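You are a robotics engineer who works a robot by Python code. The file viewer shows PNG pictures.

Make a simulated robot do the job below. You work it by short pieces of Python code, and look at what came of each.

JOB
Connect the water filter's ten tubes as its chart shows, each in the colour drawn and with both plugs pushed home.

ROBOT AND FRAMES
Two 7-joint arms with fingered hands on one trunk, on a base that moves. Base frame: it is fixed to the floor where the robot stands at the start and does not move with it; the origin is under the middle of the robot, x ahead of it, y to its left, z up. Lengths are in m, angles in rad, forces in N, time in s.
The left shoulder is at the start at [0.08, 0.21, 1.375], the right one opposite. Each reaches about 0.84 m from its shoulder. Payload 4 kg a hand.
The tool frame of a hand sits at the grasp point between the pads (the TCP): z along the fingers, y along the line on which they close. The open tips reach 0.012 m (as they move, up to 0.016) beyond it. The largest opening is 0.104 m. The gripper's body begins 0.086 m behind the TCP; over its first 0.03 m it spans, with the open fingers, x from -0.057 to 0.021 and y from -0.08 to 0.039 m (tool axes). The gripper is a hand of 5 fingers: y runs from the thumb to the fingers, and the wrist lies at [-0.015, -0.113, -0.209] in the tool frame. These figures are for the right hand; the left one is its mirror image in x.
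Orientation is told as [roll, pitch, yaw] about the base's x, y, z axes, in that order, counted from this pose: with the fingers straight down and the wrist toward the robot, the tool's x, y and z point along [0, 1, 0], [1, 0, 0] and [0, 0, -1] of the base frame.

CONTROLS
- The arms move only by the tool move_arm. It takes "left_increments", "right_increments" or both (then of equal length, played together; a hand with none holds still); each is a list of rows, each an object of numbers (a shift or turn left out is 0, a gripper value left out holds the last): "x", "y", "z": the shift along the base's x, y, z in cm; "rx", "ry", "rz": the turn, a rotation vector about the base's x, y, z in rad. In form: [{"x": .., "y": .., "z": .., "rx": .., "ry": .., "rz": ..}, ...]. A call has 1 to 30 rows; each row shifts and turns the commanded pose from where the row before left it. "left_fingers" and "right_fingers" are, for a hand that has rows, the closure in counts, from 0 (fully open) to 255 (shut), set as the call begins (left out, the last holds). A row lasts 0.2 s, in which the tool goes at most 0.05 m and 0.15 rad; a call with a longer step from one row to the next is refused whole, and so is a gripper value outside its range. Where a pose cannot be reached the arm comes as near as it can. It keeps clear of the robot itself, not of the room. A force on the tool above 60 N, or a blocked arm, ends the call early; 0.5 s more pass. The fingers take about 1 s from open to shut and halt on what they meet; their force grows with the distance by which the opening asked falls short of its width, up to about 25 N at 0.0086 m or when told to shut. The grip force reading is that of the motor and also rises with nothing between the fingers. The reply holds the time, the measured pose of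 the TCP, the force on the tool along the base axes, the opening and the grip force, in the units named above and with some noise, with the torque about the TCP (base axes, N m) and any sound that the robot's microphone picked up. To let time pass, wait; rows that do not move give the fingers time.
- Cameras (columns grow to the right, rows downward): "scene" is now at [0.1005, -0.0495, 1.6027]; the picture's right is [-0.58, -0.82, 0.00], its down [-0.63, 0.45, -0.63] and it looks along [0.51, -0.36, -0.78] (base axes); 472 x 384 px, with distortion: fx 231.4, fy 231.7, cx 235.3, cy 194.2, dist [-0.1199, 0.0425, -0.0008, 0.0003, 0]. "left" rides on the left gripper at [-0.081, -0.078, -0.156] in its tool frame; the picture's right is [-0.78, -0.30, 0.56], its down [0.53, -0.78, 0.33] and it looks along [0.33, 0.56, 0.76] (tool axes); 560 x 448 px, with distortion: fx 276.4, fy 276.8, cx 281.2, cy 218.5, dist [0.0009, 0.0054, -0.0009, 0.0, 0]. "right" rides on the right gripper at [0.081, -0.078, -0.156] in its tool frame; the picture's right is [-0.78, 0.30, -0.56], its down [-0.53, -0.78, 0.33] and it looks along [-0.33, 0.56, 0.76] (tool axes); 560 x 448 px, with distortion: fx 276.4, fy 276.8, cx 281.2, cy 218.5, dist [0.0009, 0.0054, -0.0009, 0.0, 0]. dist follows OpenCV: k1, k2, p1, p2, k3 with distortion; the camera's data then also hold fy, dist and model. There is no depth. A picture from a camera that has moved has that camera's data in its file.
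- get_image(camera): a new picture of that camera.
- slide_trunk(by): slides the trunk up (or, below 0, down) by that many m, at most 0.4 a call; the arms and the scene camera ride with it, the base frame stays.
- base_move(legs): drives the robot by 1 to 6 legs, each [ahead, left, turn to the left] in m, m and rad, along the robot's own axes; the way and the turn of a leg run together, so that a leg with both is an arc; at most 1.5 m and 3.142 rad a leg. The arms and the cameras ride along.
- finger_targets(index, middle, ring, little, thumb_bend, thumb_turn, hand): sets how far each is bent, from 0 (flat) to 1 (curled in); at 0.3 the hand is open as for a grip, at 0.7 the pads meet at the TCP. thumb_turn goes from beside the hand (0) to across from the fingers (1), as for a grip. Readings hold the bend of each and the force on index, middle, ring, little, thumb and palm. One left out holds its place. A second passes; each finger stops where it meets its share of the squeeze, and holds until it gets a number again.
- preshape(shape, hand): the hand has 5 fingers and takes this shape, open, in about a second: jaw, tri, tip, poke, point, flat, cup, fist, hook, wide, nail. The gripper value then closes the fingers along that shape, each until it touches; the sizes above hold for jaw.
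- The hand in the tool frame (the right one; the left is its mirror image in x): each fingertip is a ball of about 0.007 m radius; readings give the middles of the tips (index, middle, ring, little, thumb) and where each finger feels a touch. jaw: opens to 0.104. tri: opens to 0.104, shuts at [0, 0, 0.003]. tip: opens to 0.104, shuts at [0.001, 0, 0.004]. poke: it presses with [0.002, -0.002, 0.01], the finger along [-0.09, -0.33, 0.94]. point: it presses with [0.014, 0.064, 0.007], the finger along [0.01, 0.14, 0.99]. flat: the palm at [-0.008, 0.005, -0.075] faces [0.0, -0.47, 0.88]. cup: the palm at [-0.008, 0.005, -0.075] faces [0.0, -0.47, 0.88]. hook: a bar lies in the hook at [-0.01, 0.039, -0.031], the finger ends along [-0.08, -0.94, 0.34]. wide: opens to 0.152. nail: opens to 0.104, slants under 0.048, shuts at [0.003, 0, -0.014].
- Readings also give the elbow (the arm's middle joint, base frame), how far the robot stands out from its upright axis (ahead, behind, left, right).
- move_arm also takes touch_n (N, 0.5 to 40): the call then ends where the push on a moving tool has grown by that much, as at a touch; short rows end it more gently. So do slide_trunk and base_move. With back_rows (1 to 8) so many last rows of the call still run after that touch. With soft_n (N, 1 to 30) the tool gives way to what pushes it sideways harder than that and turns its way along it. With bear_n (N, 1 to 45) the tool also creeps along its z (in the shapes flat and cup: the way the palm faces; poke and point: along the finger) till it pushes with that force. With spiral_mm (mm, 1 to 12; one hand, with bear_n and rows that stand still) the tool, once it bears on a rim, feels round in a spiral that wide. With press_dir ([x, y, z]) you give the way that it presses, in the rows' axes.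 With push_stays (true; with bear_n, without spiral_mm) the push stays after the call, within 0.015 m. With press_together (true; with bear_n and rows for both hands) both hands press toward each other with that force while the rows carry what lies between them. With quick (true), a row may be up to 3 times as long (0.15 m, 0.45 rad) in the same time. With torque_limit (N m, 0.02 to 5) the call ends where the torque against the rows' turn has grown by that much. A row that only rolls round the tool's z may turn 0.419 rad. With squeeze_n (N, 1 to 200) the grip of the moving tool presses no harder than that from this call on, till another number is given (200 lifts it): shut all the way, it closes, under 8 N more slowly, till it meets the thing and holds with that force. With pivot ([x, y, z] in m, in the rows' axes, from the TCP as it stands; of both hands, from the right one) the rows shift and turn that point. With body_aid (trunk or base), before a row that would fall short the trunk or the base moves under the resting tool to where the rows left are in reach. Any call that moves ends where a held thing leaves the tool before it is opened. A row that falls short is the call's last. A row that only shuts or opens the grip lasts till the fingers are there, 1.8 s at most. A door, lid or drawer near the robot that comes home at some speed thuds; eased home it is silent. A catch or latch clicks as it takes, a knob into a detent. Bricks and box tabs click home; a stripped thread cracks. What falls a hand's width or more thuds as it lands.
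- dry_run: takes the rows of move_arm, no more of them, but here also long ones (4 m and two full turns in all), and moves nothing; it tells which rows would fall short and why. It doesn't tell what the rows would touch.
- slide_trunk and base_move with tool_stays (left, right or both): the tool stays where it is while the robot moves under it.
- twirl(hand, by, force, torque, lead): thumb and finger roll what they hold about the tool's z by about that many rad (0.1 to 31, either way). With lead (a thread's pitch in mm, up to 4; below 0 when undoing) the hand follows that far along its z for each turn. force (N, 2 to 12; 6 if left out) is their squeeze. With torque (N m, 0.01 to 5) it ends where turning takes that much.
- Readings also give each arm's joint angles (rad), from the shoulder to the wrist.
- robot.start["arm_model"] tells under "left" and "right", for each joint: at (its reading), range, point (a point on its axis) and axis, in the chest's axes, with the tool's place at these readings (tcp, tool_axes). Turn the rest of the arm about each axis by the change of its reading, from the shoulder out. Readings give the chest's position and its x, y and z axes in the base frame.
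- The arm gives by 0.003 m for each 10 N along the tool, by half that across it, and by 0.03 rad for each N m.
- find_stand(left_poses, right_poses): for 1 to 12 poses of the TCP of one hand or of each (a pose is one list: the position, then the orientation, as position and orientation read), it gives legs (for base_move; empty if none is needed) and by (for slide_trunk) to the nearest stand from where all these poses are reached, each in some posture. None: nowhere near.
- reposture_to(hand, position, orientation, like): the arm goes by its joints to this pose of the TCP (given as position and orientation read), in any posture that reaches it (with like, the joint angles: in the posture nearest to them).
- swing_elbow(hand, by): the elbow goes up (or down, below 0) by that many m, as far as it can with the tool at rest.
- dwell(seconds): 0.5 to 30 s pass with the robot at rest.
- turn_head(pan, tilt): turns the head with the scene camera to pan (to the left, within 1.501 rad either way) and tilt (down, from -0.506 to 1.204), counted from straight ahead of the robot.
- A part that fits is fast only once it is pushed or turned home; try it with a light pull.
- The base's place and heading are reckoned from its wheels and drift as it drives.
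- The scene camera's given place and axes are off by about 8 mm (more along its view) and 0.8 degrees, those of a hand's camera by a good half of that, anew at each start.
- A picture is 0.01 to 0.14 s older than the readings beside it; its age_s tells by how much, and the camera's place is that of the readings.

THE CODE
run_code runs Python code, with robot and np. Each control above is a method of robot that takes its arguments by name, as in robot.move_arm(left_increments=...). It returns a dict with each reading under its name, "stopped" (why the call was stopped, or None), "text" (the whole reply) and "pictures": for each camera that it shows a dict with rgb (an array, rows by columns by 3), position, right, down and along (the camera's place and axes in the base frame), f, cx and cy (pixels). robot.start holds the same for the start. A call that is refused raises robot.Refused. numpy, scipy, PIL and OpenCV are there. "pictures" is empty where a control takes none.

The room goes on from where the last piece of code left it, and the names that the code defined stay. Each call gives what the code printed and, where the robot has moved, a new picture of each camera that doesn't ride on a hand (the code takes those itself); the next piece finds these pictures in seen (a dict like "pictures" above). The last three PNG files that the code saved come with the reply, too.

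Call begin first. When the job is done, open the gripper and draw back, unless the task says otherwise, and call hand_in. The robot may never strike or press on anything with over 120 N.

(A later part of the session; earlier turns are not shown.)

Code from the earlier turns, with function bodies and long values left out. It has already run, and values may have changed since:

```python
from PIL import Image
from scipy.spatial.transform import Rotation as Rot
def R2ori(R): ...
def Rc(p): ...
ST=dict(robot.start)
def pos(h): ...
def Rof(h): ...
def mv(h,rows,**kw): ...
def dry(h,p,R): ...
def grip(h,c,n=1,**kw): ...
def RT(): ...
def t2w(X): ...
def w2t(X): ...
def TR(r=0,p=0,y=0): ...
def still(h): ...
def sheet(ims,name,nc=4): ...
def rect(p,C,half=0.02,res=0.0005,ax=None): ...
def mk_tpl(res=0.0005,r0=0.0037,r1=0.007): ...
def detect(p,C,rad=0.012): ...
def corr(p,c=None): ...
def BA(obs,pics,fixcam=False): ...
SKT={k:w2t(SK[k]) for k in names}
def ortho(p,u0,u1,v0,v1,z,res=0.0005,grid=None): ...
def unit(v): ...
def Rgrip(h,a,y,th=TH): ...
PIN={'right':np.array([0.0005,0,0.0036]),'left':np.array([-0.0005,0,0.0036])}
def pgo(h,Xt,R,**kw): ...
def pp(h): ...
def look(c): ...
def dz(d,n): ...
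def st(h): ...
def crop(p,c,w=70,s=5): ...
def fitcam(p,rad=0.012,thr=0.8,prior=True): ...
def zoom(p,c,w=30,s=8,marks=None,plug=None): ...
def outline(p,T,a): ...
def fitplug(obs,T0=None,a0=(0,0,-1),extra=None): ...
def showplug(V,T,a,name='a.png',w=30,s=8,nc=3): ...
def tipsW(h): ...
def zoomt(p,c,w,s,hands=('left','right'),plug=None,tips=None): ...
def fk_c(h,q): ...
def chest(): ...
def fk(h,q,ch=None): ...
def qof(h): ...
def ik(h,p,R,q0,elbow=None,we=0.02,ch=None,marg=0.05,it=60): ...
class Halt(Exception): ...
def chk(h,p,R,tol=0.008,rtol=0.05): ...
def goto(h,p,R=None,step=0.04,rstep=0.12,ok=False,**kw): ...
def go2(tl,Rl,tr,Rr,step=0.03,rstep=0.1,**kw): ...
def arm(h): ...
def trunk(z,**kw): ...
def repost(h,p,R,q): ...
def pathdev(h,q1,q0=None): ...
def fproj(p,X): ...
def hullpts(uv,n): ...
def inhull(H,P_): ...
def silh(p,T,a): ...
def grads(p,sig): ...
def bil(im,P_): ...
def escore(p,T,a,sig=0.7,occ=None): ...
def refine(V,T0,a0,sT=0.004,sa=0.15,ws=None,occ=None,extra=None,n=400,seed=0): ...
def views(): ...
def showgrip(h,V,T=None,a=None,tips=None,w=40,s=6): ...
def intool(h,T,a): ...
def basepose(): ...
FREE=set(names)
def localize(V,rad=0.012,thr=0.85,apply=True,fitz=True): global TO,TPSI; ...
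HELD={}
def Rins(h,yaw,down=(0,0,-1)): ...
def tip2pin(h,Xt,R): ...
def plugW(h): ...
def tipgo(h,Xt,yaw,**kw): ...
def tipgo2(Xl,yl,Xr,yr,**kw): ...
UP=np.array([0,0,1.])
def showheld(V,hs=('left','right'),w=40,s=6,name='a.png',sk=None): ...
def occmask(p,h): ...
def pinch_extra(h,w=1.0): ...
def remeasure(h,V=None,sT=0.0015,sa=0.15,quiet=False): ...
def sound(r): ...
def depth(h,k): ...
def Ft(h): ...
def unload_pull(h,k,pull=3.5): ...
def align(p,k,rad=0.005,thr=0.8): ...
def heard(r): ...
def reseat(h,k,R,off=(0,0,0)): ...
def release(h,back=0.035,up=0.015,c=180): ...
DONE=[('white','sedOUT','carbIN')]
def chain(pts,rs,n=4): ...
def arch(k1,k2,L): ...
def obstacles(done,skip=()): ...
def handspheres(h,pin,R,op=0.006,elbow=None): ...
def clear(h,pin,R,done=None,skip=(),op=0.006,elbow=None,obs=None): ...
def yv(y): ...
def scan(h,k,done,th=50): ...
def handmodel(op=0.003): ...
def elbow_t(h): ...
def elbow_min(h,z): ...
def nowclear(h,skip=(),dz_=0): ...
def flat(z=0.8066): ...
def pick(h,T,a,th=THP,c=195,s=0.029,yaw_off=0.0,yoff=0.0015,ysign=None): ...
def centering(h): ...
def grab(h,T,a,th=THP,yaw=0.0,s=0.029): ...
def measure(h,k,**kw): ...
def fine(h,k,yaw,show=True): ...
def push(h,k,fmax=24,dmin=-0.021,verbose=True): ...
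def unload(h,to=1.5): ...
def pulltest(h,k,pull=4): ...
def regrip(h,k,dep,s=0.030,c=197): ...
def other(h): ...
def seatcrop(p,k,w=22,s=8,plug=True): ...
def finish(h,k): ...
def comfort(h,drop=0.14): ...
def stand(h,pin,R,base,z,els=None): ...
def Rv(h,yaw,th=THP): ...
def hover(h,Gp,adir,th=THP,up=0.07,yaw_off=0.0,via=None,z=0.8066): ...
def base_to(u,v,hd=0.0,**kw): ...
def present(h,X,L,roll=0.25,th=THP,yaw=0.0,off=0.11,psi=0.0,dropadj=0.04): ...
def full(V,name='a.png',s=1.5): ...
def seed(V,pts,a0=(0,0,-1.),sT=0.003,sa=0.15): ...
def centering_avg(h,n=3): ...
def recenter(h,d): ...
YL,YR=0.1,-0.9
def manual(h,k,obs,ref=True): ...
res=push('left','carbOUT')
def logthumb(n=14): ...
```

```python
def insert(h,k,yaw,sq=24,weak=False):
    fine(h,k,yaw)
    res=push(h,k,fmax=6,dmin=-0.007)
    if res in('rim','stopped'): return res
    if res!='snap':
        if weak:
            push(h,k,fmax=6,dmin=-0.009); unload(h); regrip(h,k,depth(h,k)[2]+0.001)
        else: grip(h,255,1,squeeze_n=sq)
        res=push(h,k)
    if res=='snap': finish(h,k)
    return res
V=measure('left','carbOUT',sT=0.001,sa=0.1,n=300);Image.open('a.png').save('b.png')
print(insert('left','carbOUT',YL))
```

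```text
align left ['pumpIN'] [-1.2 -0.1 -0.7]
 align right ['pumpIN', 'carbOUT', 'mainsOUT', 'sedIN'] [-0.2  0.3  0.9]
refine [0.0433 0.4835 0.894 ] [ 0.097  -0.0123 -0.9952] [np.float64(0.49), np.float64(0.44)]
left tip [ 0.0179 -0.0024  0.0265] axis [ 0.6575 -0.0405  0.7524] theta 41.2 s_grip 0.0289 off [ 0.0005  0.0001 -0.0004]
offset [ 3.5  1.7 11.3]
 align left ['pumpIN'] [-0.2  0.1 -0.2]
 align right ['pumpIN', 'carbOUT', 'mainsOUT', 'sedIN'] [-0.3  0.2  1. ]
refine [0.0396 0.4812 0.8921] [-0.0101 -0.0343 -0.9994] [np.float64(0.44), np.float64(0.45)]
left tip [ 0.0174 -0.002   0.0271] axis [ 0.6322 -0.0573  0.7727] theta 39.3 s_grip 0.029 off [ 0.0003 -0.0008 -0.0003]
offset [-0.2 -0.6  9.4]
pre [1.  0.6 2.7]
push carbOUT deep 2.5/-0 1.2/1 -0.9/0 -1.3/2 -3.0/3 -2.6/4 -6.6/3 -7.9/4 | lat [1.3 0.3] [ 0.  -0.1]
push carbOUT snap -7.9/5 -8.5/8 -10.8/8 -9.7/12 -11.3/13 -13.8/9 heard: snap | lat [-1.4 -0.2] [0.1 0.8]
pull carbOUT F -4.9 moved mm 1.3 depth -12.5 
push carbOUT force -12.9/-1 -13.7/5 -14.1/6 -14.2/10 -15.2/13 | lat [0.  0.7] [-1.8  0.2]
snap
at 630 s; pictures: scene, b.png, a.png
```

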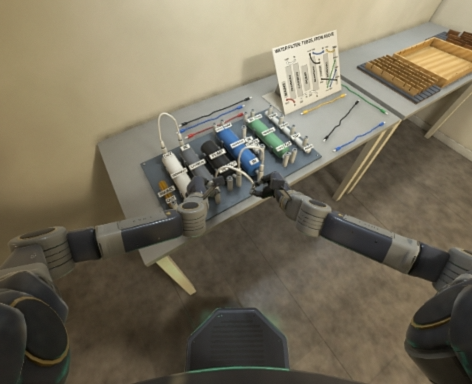

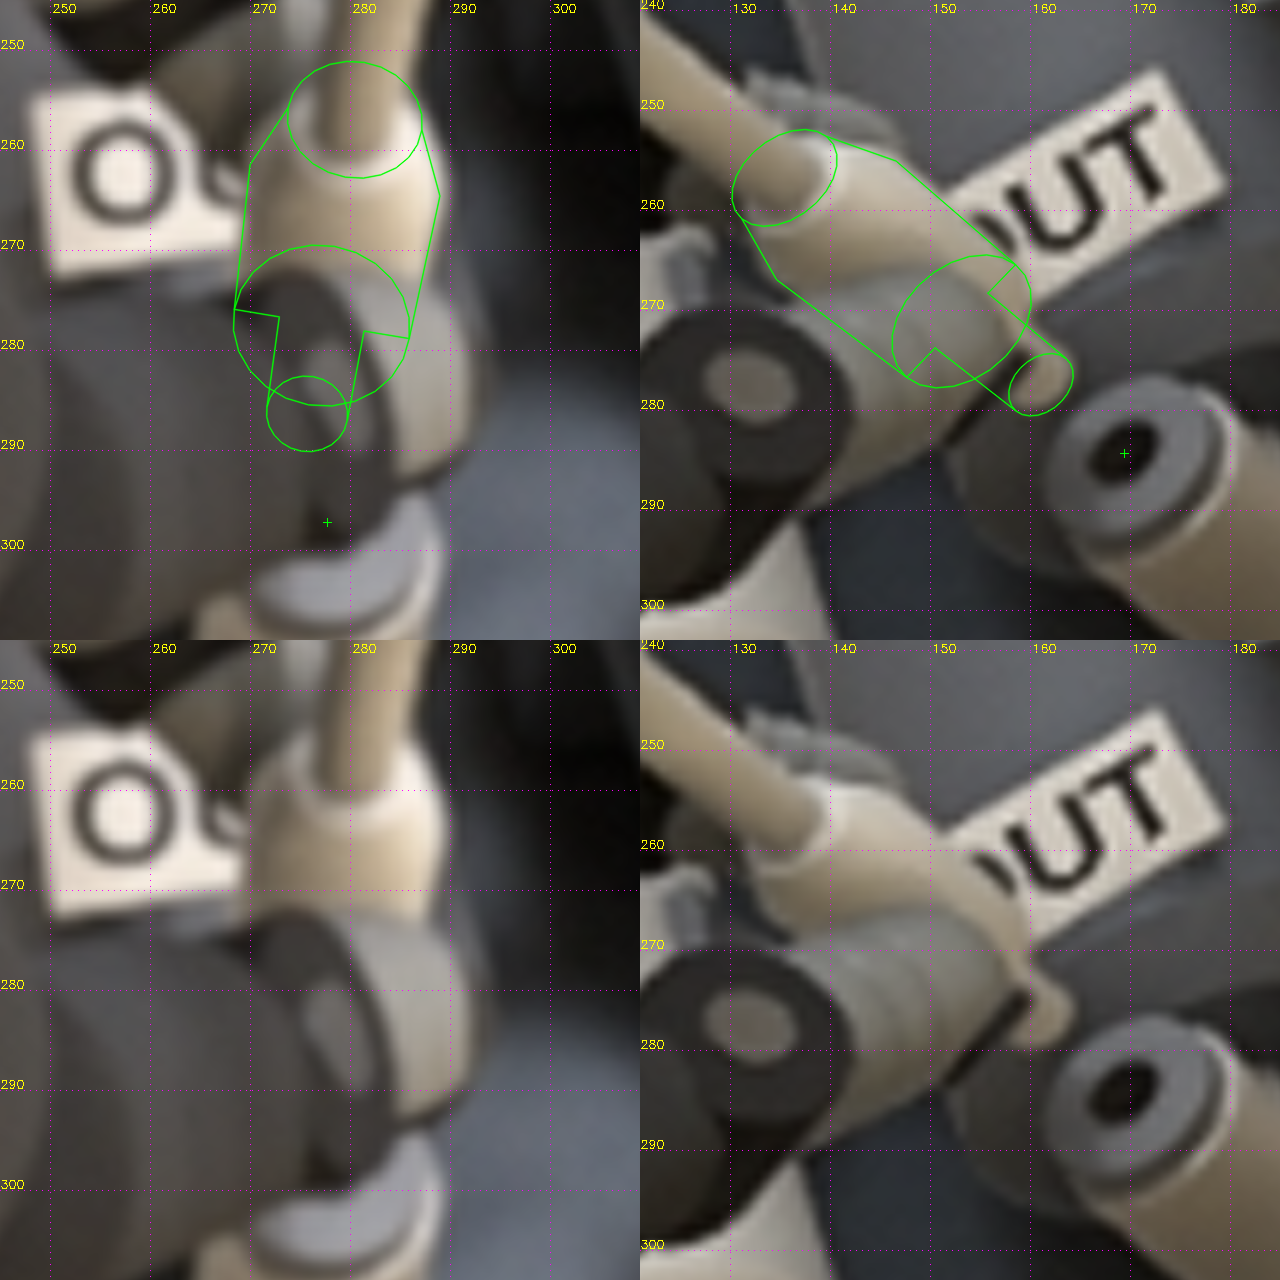

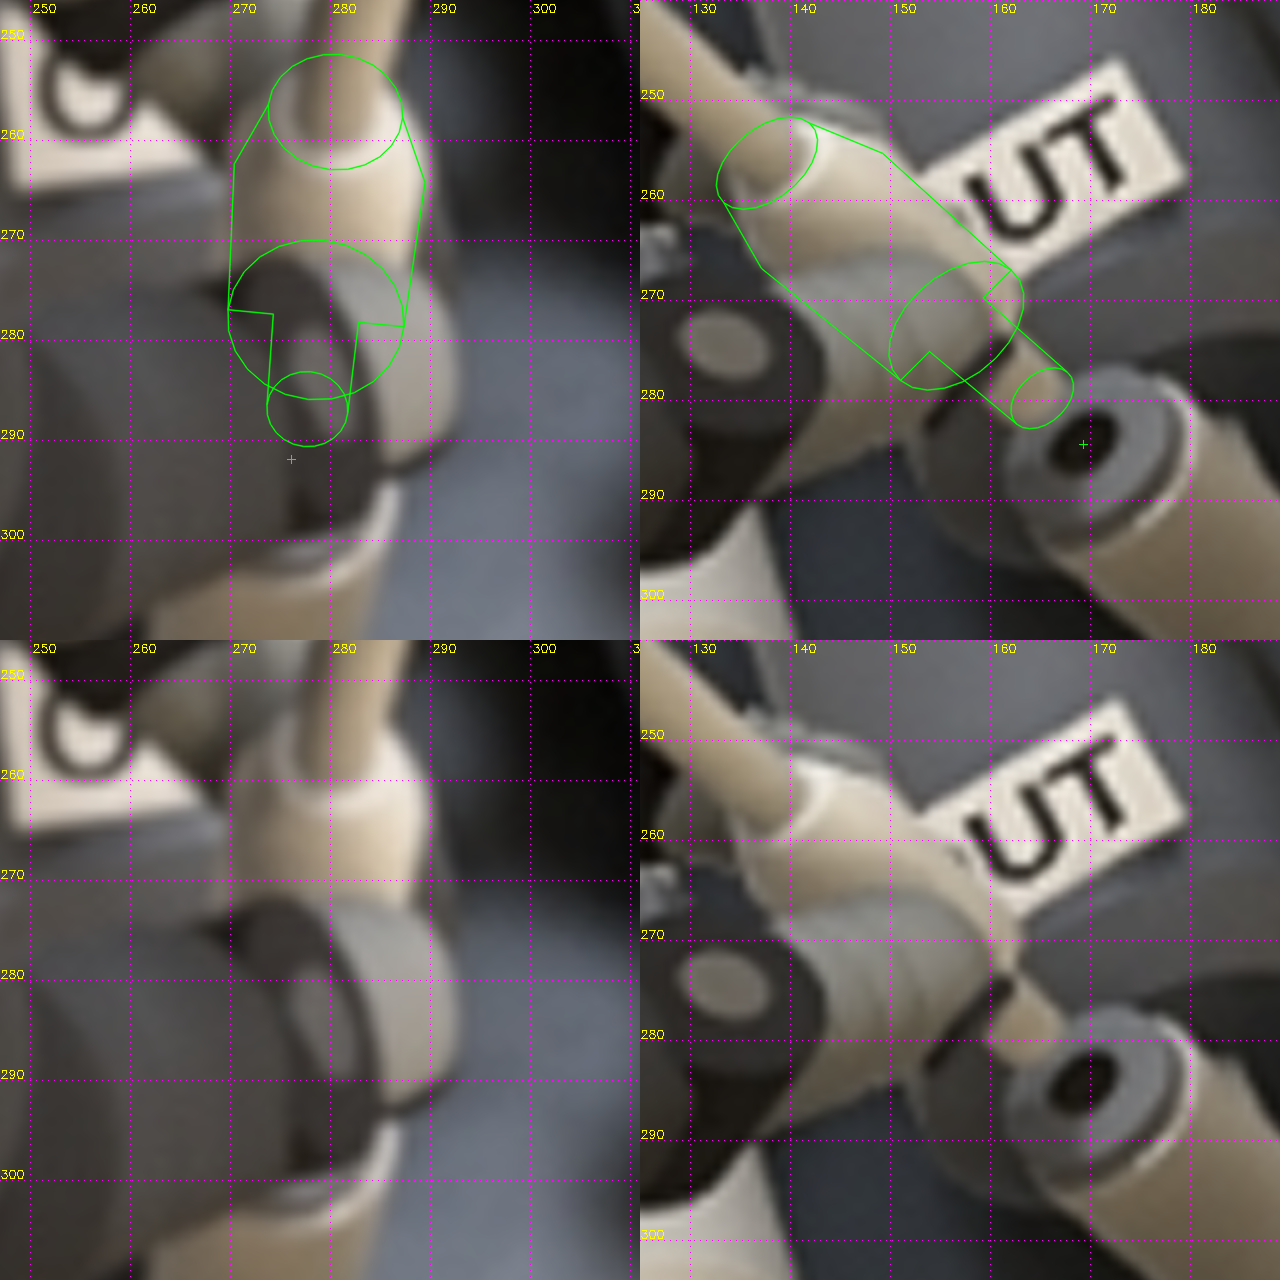

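```python
release('left');FREE.discard('carbOUT')
pgo('left',pp('left')+[0.02,0.04,0.05],Rof('left'))
pgo('left',[0.20,0.52,0.98],Rv('left',-0.6));arm('left')
ob=obstacles(DONE+[('white','carbOUT','pumpIN')],['pumpIN']); m=ob[1]!='plug pumpIN'; d=np.linalg.norm(ob[0][:,:2]-SKT['pumpIN'][:2],axis=1); m&=~((ob[1]=='arch carbOUT')&(d<0.01)); ob=(ob[0][m],ob[1][m])
for y in(-1.5,-1.6,-1.7,-1.8,-1.9,-2.0):
    R=Rins('right',y); print(y,clear('right',tip2pin('right',SKT['pumpIN']-0.015*UP,R),R,obs=ob,op=0.0))
V=views();full(V)
```

```text
left q [ 0.606  1.436 -2.295  0.817  0.284  0.564  2.375] sh [-0.2783  0.8542  1.3223] el [0.0194 0.8852 1.2947] wr [0.1967 0.7204 1.1163]
-1.5 (0.0, 'index', 'plug pumpOUT')
-1.6 (0.002, 'index', 'plug pumpOUT')
-1.7 (0.004, 'index', 'plug pumpOUT')
-1.8 (0.007, 'index', 'plug pumpOUT')
-1.9 (0.001, 'thumb', 'arch carbOUT')
-2.0 (-0.004, 'thumb', 'arch carbOUT')
at 636 s; pictures: scene, a.png
```

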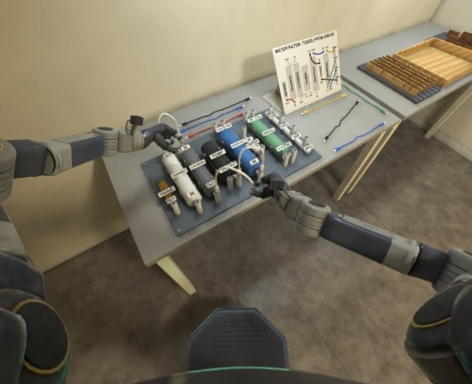

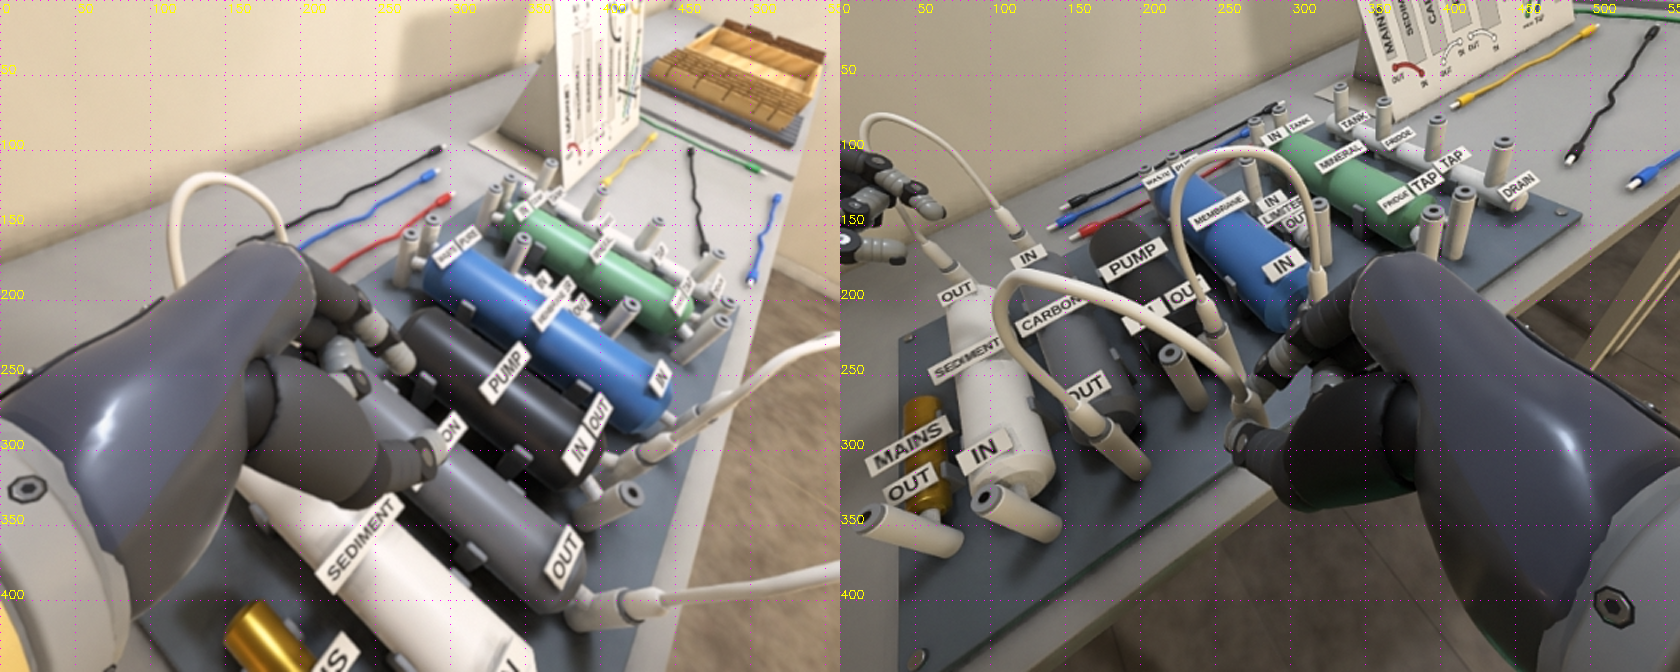

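```python
YR=-1.75
comfort('right',0.25)
tipgo('right',[-0.03,0.428,0.91],YR,step=0.015,rstep=0.08);arm('right')
tipgo('right',SKT['pumpIN']+0.02*UP,YR,step=0.012);arm('right')
V=measure('right','pumpIN',sa=0.2);st('right');full(V,'b.png')
```

```text
right q [ 1.445 -0.382 -1.916  1.487 -1.244 -1.061  2.178] sh [-0.4986  0.4974  1.3214] el [-0.4726  0.601   1.0404] wr [-0.1751  0.5719  1.0731]
right q [ 1.838 -0.714 -1.951  1.096 -1.581 -0.822  2.238] sh [-0.497   0.4987  1.3212] el [-0.3708  0.6423  1.0892] wr [-0.0822  0.5614  1.0655]
 align left ['pumpIN', 'limOUT'] [ 0.2  0.6 -0.6]
 align right ['limOUT'] [-0.9  0.2 -0.7]
refine [0.0647 0.4166 0.9044] [ 0.0332  0.1086 -0.9935] [np.float64(0.39), np.float64(0.45)]
right tip [-0.0207 -0.0056  0.0252] axis [-0.7173 -0.1356  0.6834] theta 46.4 s_grip 0.0317 off [-0.0002  0.0005 -0.0001]
offset [ 1.8  0.9 21.7]
right pp [0.0624 0.412  0.9347] F [0.5, 0.1, 0.1] gap 0.0061 gf 14.0 ff [12.9, 0.1, 0.1, 0.0, 12.8, 0.0] tips [0.0009, 0.0102, 0.004] [0.0026, -0.0118, 0.0028] [('right_touch', [[0.0026, 0.006, 0.0038], None, None, None, [0.003, -0.0068, 0.0028]])]
at 643 s; pictures: scene, a.png, b.png
```

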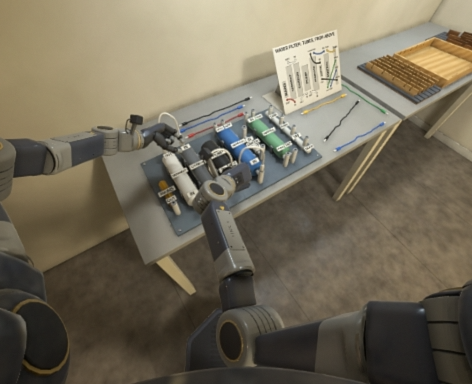

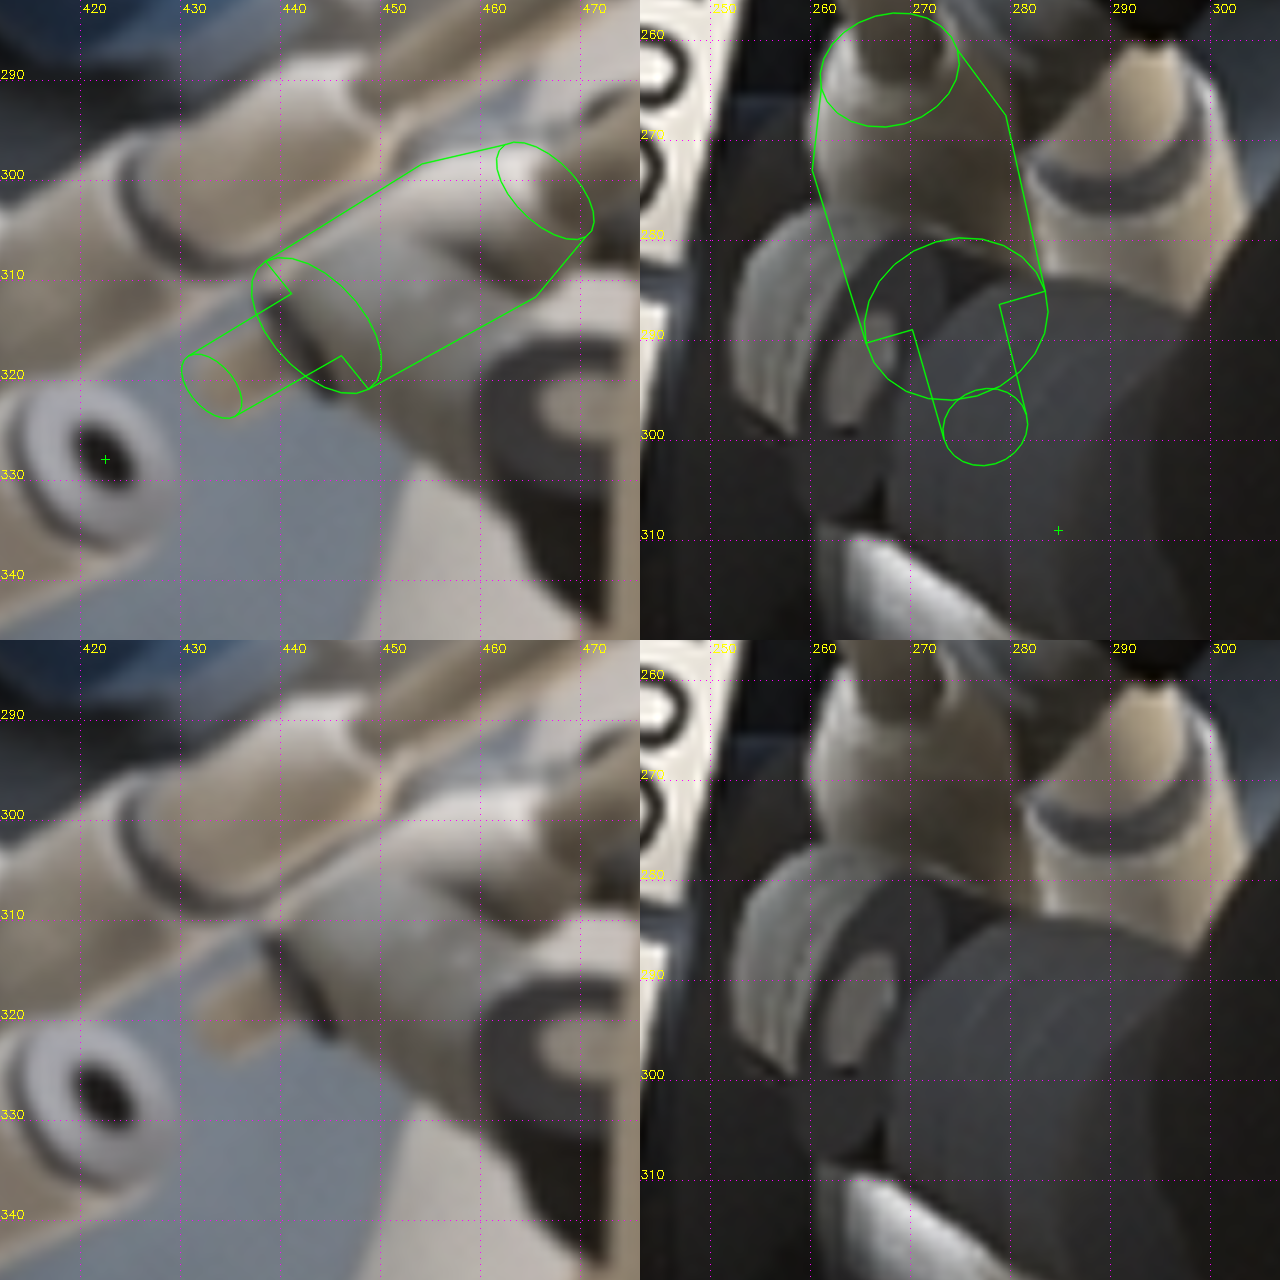

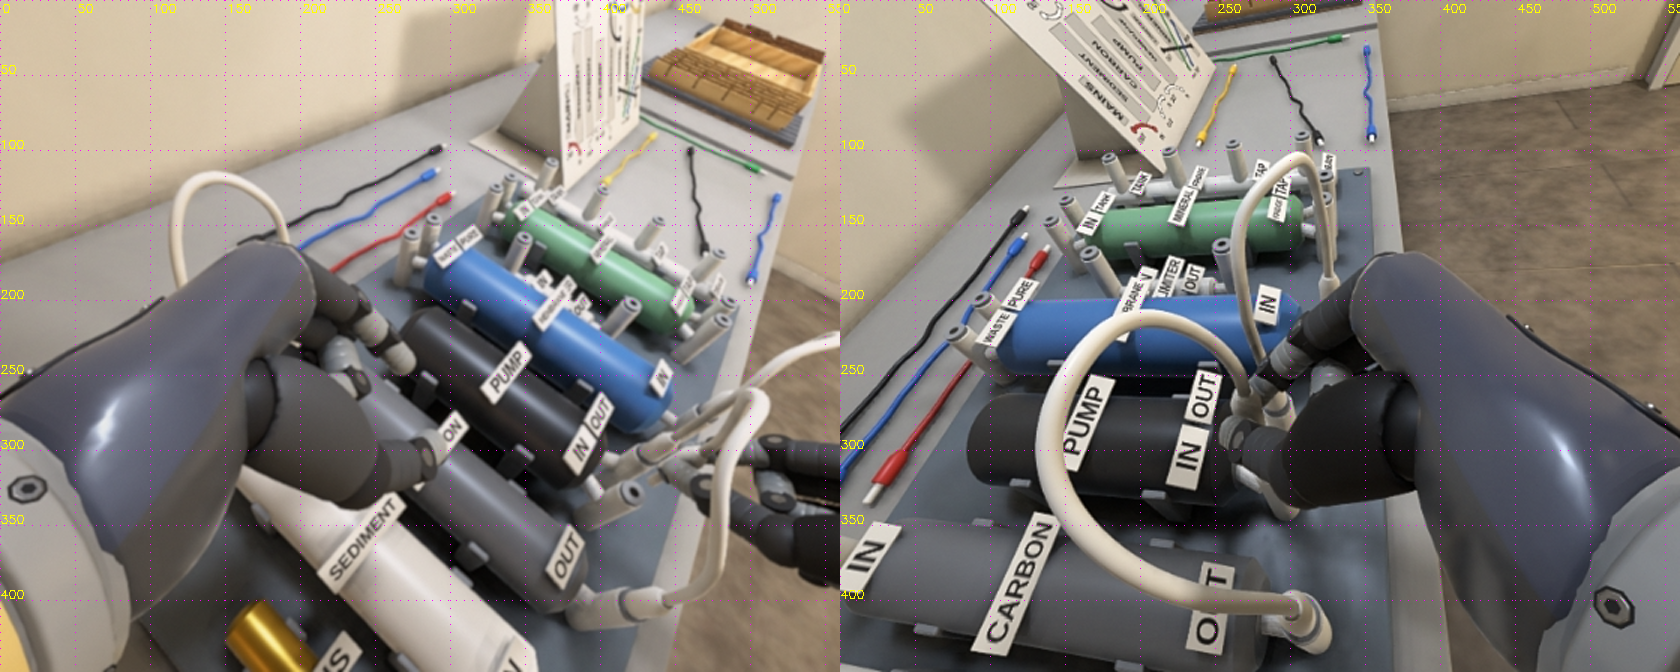

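```python
R=Rins('right',YR);t=dry('right',t2w(SKT['pumpIN']-0.022*UP)-R@HELD['right'][0],R);print(t[:160])
if t.startswith('every'): print(insert('right','pumpIN',YR));arm('right');st('right')
```

```text
every row is in reach
right fingertips at the last pose, as now bent (base frame): [[0.589, 0.028, 0.891], [0.548, 0.065, 0.926], [0.534, 0.074, 0.918], [0.523,
 align left ['pumpIN', 'limOUT'] [ 0.3  0.4 -0.6]
 align right ['limOUT'] [-0.7  0.1 -0.6]
refine [0.0633 0.4159 0.8914] [ 0.033   0.0055 -0.9994] [np.float64(0.41), np.float64(0.47)]
right tip [-0.0194 -0.0046  0.0252] axis [-0.6941 -0.1426  0.7056] theta 44.5 s_grip 0.0304 off [-0.0006  0.0002 -0.0006]
offset [0.5 0.2 8.7]
pre [-0.4  0.   3.5]
push pumpIN rim 1.4/0 1.3/1 1.0/3 0.8/4 | lat [-1.3 -0.8] [1.  0.6]
rim
right q [ 1.85  -0.796 -1.798  0.937 -1.972 -0.794  2.409] sh [-0.4974  0.4986  1.3224] el [-0.3549  0.655   1.1089] wr [-0.0737  0.5772  1.0363]
right pp [0.0605 0.4149 0.9132] F [1.1, 0.3, 3.7] gap 0.0071 gf 14.1 ff [14.2, 0.1, 0.0, 0.0, 14.1, 0.0] tips [0.0017, 0.0088, 0.0046] [0.0009, -0.0123, 0.0031] [('right_touch', [[0.0017, 0.0053, 0.0046], None, None, None, [0.001, -0.0076, 0.0025]])]
at 647 s; pictures: scene, a.png
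```

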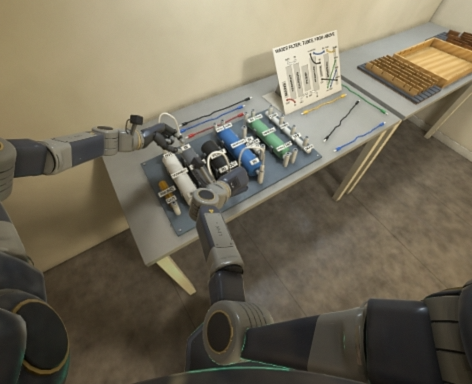

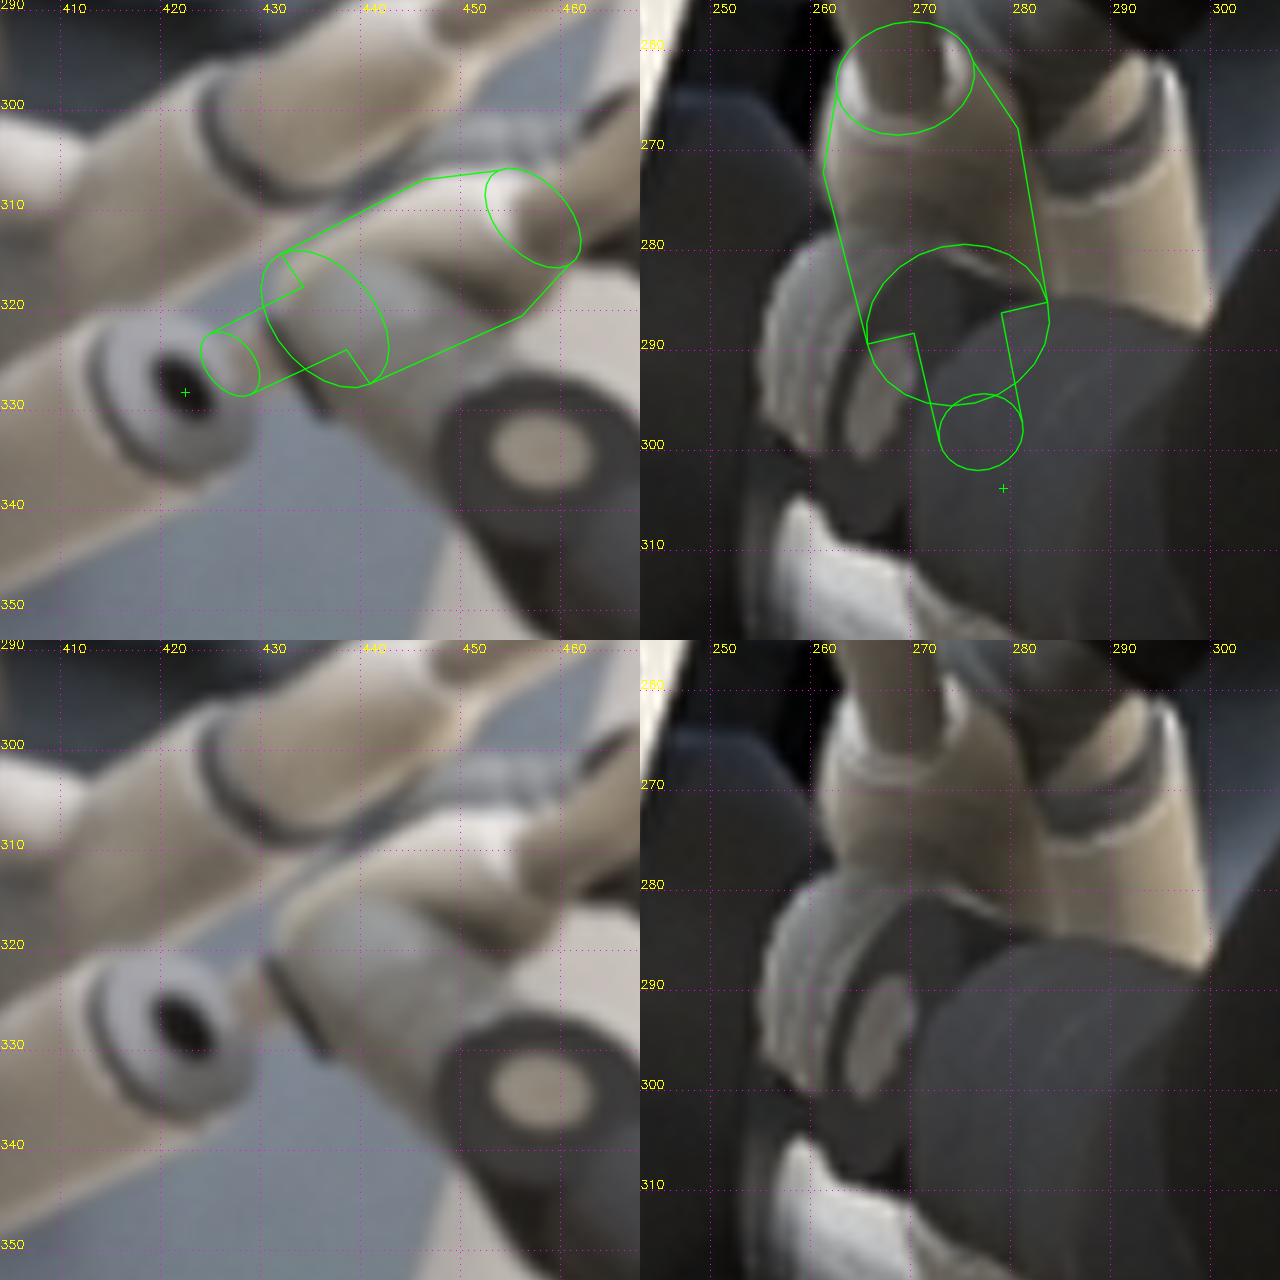

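```python
def mvt(h,d,**kw):
    w=RT()@np.array(d)*100; return mv(h,[dict(x=float(w[0]),y=float(w[1]),z=float(w[2]))],**kw)
A=look('left')
r=mvt('right',[0.0013,0.0008,0.001]);print(depth('right','pumpIN')*1000,Ft('right'))
B=look('left')
res=push('right','pumpIN',fmax=6,dmin=-0.007)
C=look('left')
sheet([zoom(p,(428,325),20,10) for p in(A,B,C)],'a.png',3)
```

```text
[-0.2691  0.8325 -0.2892] [ 0.4646 -0.6035  2.7   ]
push pumpIN rim 0.4/4 | lat [1.9 0.5] [-0.1 -0.2]
at 648 s; pictures: scene, a.png
```

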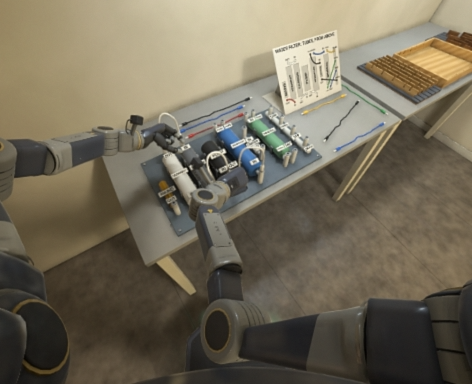

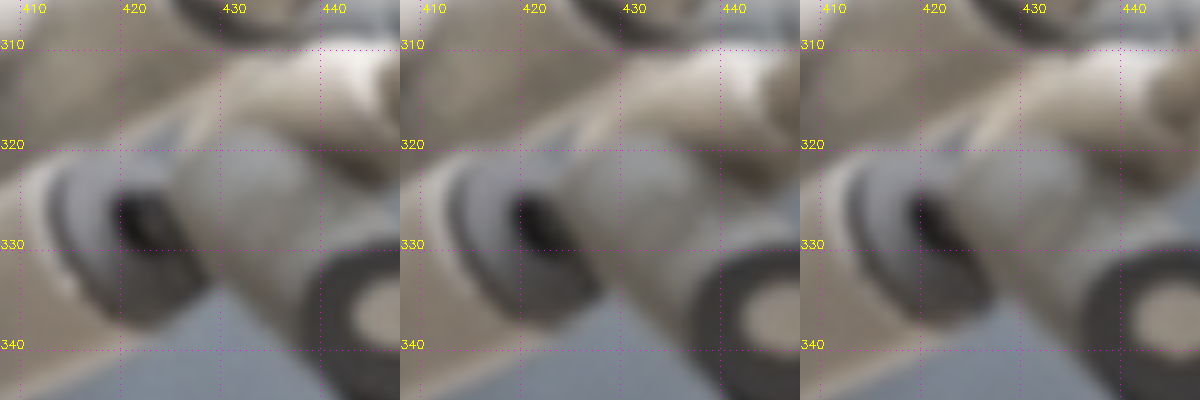

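```python
mv('right',dz(0.004,3));st('right')
CAMT={}
for h in('left','right'):
    p=look(h); CAMT[h]=((p['position']-pos(h))@Rof(h),Rof(h).T@Rc(p),p)
def campose(h,pin,R):
    P_=t2w(pin)-R@PIN[h]; q=dict(CAMT[h][2]); q['position']=P_+R@CAMT[h][0]; q['right'],q['down'],q['along']=(R@CAMT[h][1]).T; return q
def findview(h,target,want,done=None,n=2500,seed=0,dist=(0.17,0.26),extra_done=()):
    "want: desired unit direction from target to camera (table frame)"
    rng=np.random.default_rng(seed); s=1 if h=='left' else -1; ob=obstacles((DONE if done is None else done)+list(extra_done))
    o=other(h); Xo,ro,_=handspheres(o,pp(o),Rof(o),elbow=elbow_t(o)); ob=(np.vstack([ob[0],np.c_[Xo,ro]]),np.r_[ob[1],['hand']*len(ro)])
    C=[]; want=unit(want)
    for i in range(n):
        R=TR(-s*rng.uniform(0.1,1.3),rng.uniform(-0.5,0.5),rng.uniform(-1.2,1.2)); d=unit(want+0.25*rng.standard_normal(3)); D=rng.uniform(*dist)
        cam=t2w(target+d*D); P_=cam-R@CAMT[h][0]; pin=w2t(P_+R@PIN[h]); q=campose(h,pin,R); X=t2w(target)
        if (X-cam)@q['along']<0.1: continue
        u=fproj(q,X[None])[0]; x=u[0] if h=='left' else 560-u[0]
        if not(335<x<510 and 60<u[1]<390): continue
        cost=np.arccos(d@want)*3+D*3+0.35*np.linalg.norm(Rot.from_matrix(R@Rof(h).T).as_rotvec())
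        C.append((cost,pin,R,u))
    C.sort(key=lambda c:c[0])
    for cost,pin,R,u in C[:150]:
        q,e,pts=ik(h,t2w(pin)-R@PIN[h],R,qof(h),marg=0.15,it=30)
        if e>0.002: continue
        c=clear(h,pin,R,obs=ob,op=0.012,elbow=w2t(pts[3]))
        if c[0]>0.025: print('view',pin,R2ori(RT().T@R),u,c,'dir',unit(w2t(campose(h,pin,R)['position'])-target)); return pin,R
    print('none')
vw=findview('left',SKT['pumpIN']+0.01*UP,[0.7,0.1,0.65],extra_done=[('white','carbOUT','pumpIN')])
print(pp('left'),R2ori(RT().T@Rof('left')))
```

```text
right pp [0.064  0.4151 0.9223] F [0.8, -0.4, 0.4] gap 0.0066 gf 14.1 ff [14.4, 0.0, 0.0, 0.1, 14.3, 0.0] tips [0.0017, 0.0088, 0.0046] [-0.0007, -0.0119, 0.0023] [('right_touch', [[0.0023, 0.0059, 0.0041], None, None, None, [-0.0004, -0.0067, 0.0025]])]
view [0.2019 0.4836 0.9214] [-0.6678 -0.0615 -0.5757] [484.3073 335.4792] (0.039, 'thumb', 'filter') dir [0.3015 0.5559 0.7747]
[0.2013 0.5198 0.9789] [-0.805   0.     -0.5978]
at 649 s; pictures: scene
```

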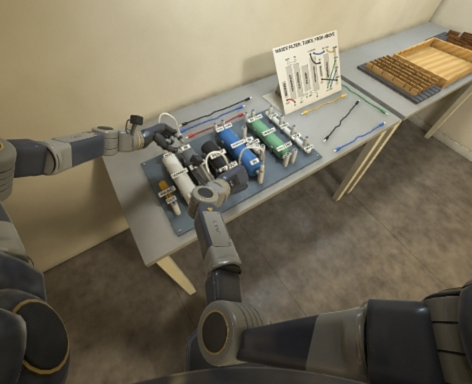

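```python
tipgo('right',SKT['pumpIN']+0.014*UP,YR,step=0.005);still('right')
V1=views();V1=[align(p,'pumpIN') for p in V1[:2]]
def findview(h,target,want,done=None,n=6000,seed=0,dist=(0.17,0.26),extra_done=(),wdir=6,minclear=0.022):
    rng=np.random.default_rng(seed); s=1 if h=='left' else -1; ob=obstacles((DONE if done is None else done)+list(extra_done))
    o=other(h); Xo,ro,_=handspheres(o,pp(o),Rof(o),elbow=elbow_t(o)); ob=(np.vstack([ob[0],np.c_[Xo,ro]]),np.r_[ob[1],['hand']*len(ro)])
    C=[]; want=unit(want); X=t2w(target)
    for i in range(n):
        R=TR(-s*rng.uniform(0.1,1.5),rng.uniform(-0.9,0.6),rng.uniform(-1.3,1.3)); d=unit(want+0.2*rng.standard_normal(3)); D=rng.uniform(*dist)
        cam=t2w(target+d*D); P_=cam-R@CAMT[h][0]; pin=w2t(P_+R@PIN[h])
        if pin[2]<0.83: continue
        Xc=(X-cam)@(R@CAMT[h][1])
        if Xc[2]<0.1: continue
        u=Xc[:2]/Xc[2]*276+[281,218]; x=u[0] if h=='left' else 560-u[0]
        if not(330<x<510 and 60<u[1]<390): continue
        C.append((np.arccos(d@want)*wdir+D*3+0.35*np.linalg.norm(Rot.from_matrix(R@Rof(h).T).as_rotvec()),pin,R,u))
    C.sort(key=lambda c:c[0])
    for cost,pin,R,u in C[:400]:
        if clear(h,pin,R,obs=ob,op=0.012)[0]<minclear: continue
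        q,e,pts=ik(h,t2w(pin)-R@PIN[h],R,qof(h),marg=0.15,it=30)
        if e>0.002: continue
        c=clear(h,pin,R,obs=ob,op=0.012,elbow=w2t(pts[3]))
        if c[0]>minclear: print('view',pin,R2ori(RT().T@R),u,c,'dir',unit(w2t(campose(h,pin,R)['position'])-target)); return pin,R
    print('none')
XD=[('white','carbOUT','pumpIN')]
vw=findview('left',SKT['pumpIN']+0.01*UP,[0.5,0.7,0.45],extra_done=XD)
vw2=findview('left',SKT['pumpIN']+0.01*UP,[0.7,0.1,0.65],extra_done=XD)
T,a=plugW('right');sheet([zoom(p,fproj(p,(T-a*0.015)[None])[0],32,10) for p in V1],'a.png',2)
```

```text
align left ['pumpIN', 'limOUT'] [ 0.1  0.6 -0.6]
 align right ['limOUT'] [-0.4  0.3 -0.6]
view [0.1437 0.4343 0.9611] [-1.2182 -0.4374 -0.5946] [341.9858 387.4554] (0.053, 'thumb', 'hand') dir [0.1538 0.7635 0.6272]
view [0.2057 0.4105 0.9315] [-0.3484 -0.1064 -0.8456] [507.1339 372.8088] (0.044, 'index', 'filter') dir [0.2561 0.2356 0.9375]
at 651 s; pictures: scene, a.png
```

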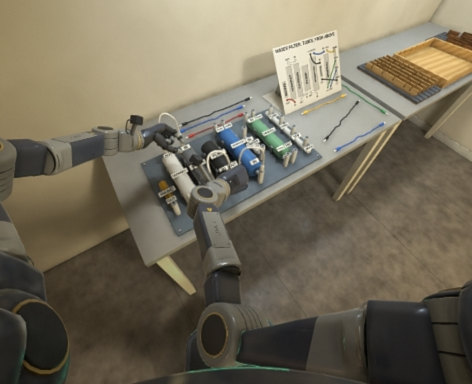

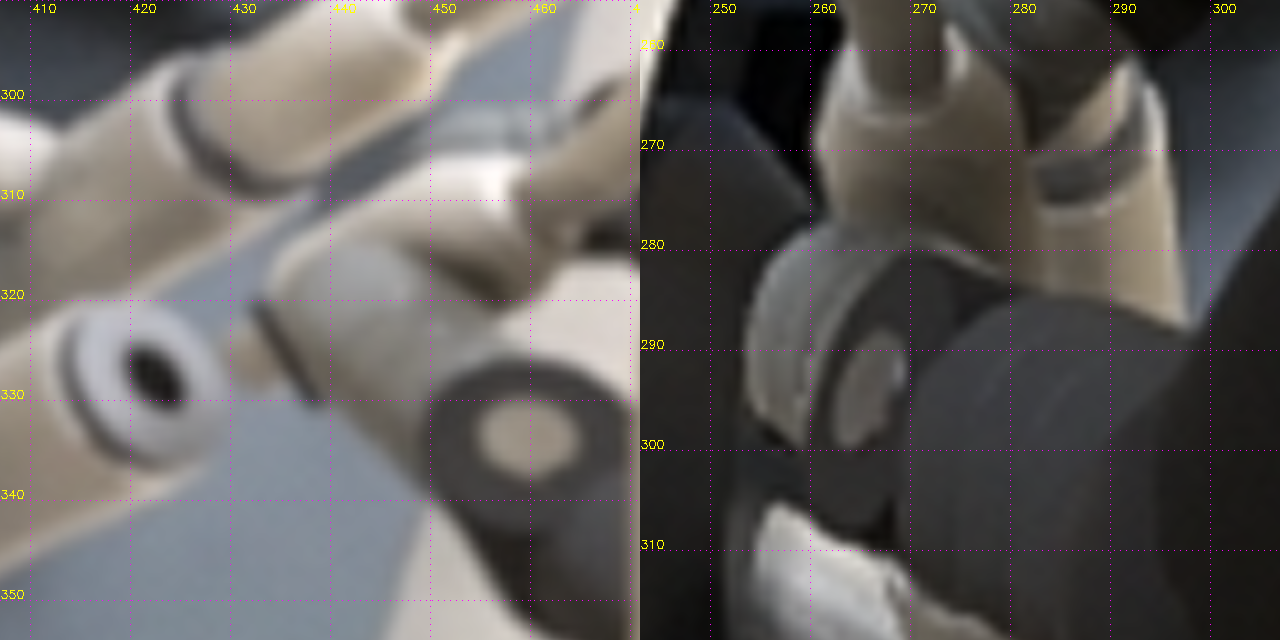

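```python
vw=findview('left',SKT['pumpIN']+0.01*UP,[0.3,0.85,0.42],extra_done=XD,dist=(0.22,0.32),wdir=10)
pgo('left',*vw,step=0.02);still('left');arm('left')
V2=views();V2=[align(p,'pumpIN') for p in V2[:2]]
T,a=plugW('right');sheet([zoom(p,fproj(p,(T-a*0.015)[None])[0],32,10,marks=[T,t2w(SKT['pumpIN'])]) for p in [V1[0],V2[0]]],'a.png',2)
```

```text
view [0.1669 0.5221 0.9443] [-1.4001 -0.2026 -0.4064] [361.9274 357.8786] (0.026, 'curl', 'filter') dir [0.2056 0.8675 0.453 ]
left q [ 0.644  0.899 -1.869  0.478  0.466  1.     1.983] sh [-0.2781  0.8551  1.3215] el [-0.0428  0.8956  1.1388] wr [0.1426 0.763  0.9427]
 align left ['pumpIN'] [ 0.1  0.3 -0.5]
 align right ['limOUT'] [-0.4  0.3 -0.6]
at 654 s; pictures: scene, a.png
```

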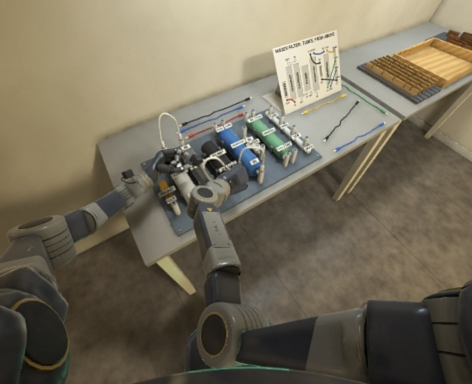

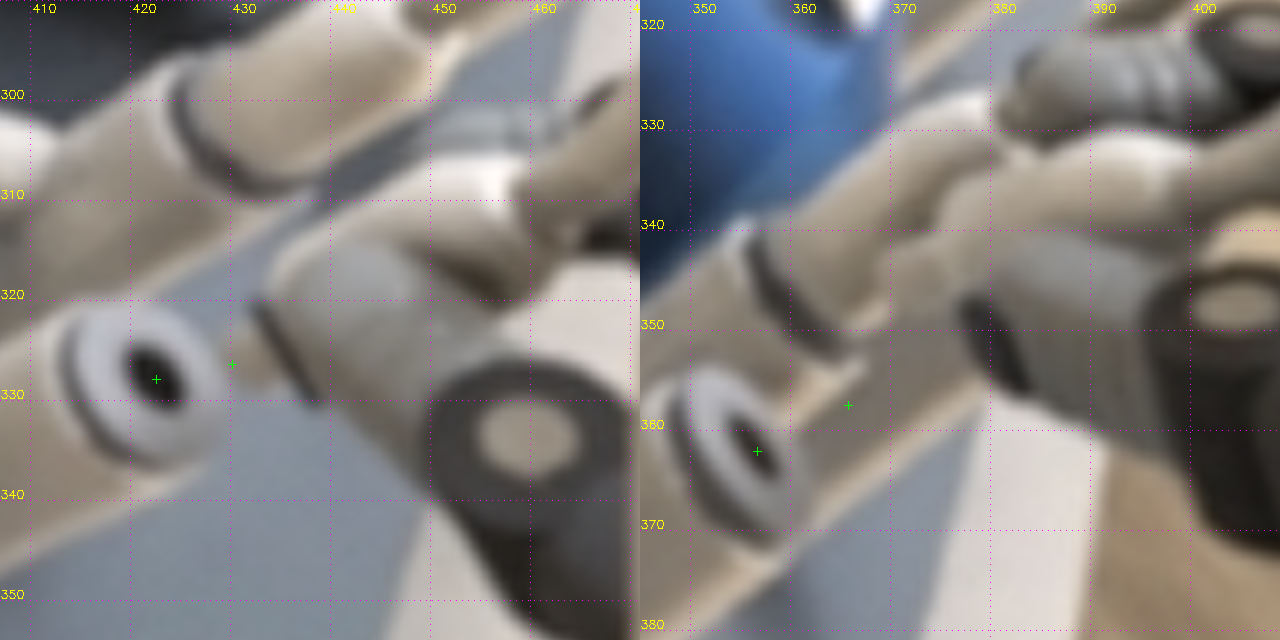

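```python
st('right');V3=views()
sheet([zoom(p,(272,275),30,7) for p in (V1[1],V2[1],V3[1])]+[zoom(V3[0],(380,345),30,7)],'a.png',4)
logthumb_=[]
for i in range(8): still('right');logthumb_.append((ST['right_fingertips'][0][0],ST['right_fingertips'][4][0]))
print(logthumb_);V4=views();full(V4,'b.png')
```

```text
right pp [0.0604 0.4173 0.9243] F [-0.2, -0.9, 0.6] gap 0.0068 gf 14.6 ff [13.3, 0.0, 0.0, 0.0, 13.1, 0.1] tips [0.0071, 0.0079, 0.0045] [-0.0049, -0.0075, 0.0011] [('right_touch', [[0.0051, 0.0051, 0.0027], None, None, None, [-0.0033, -0.005, 0.0022]])]
[(0.0012, 0.0105), (0.0016, 0.0064), (0.0016, 0.0047), (0.0016, 0.003), (0.0016, 0.0043), (0.0016, 0.0043), (0.0016, 0.0043), (0.001, 0.0053)]
at 657 s; pictures: scene, a.png, b.png
```

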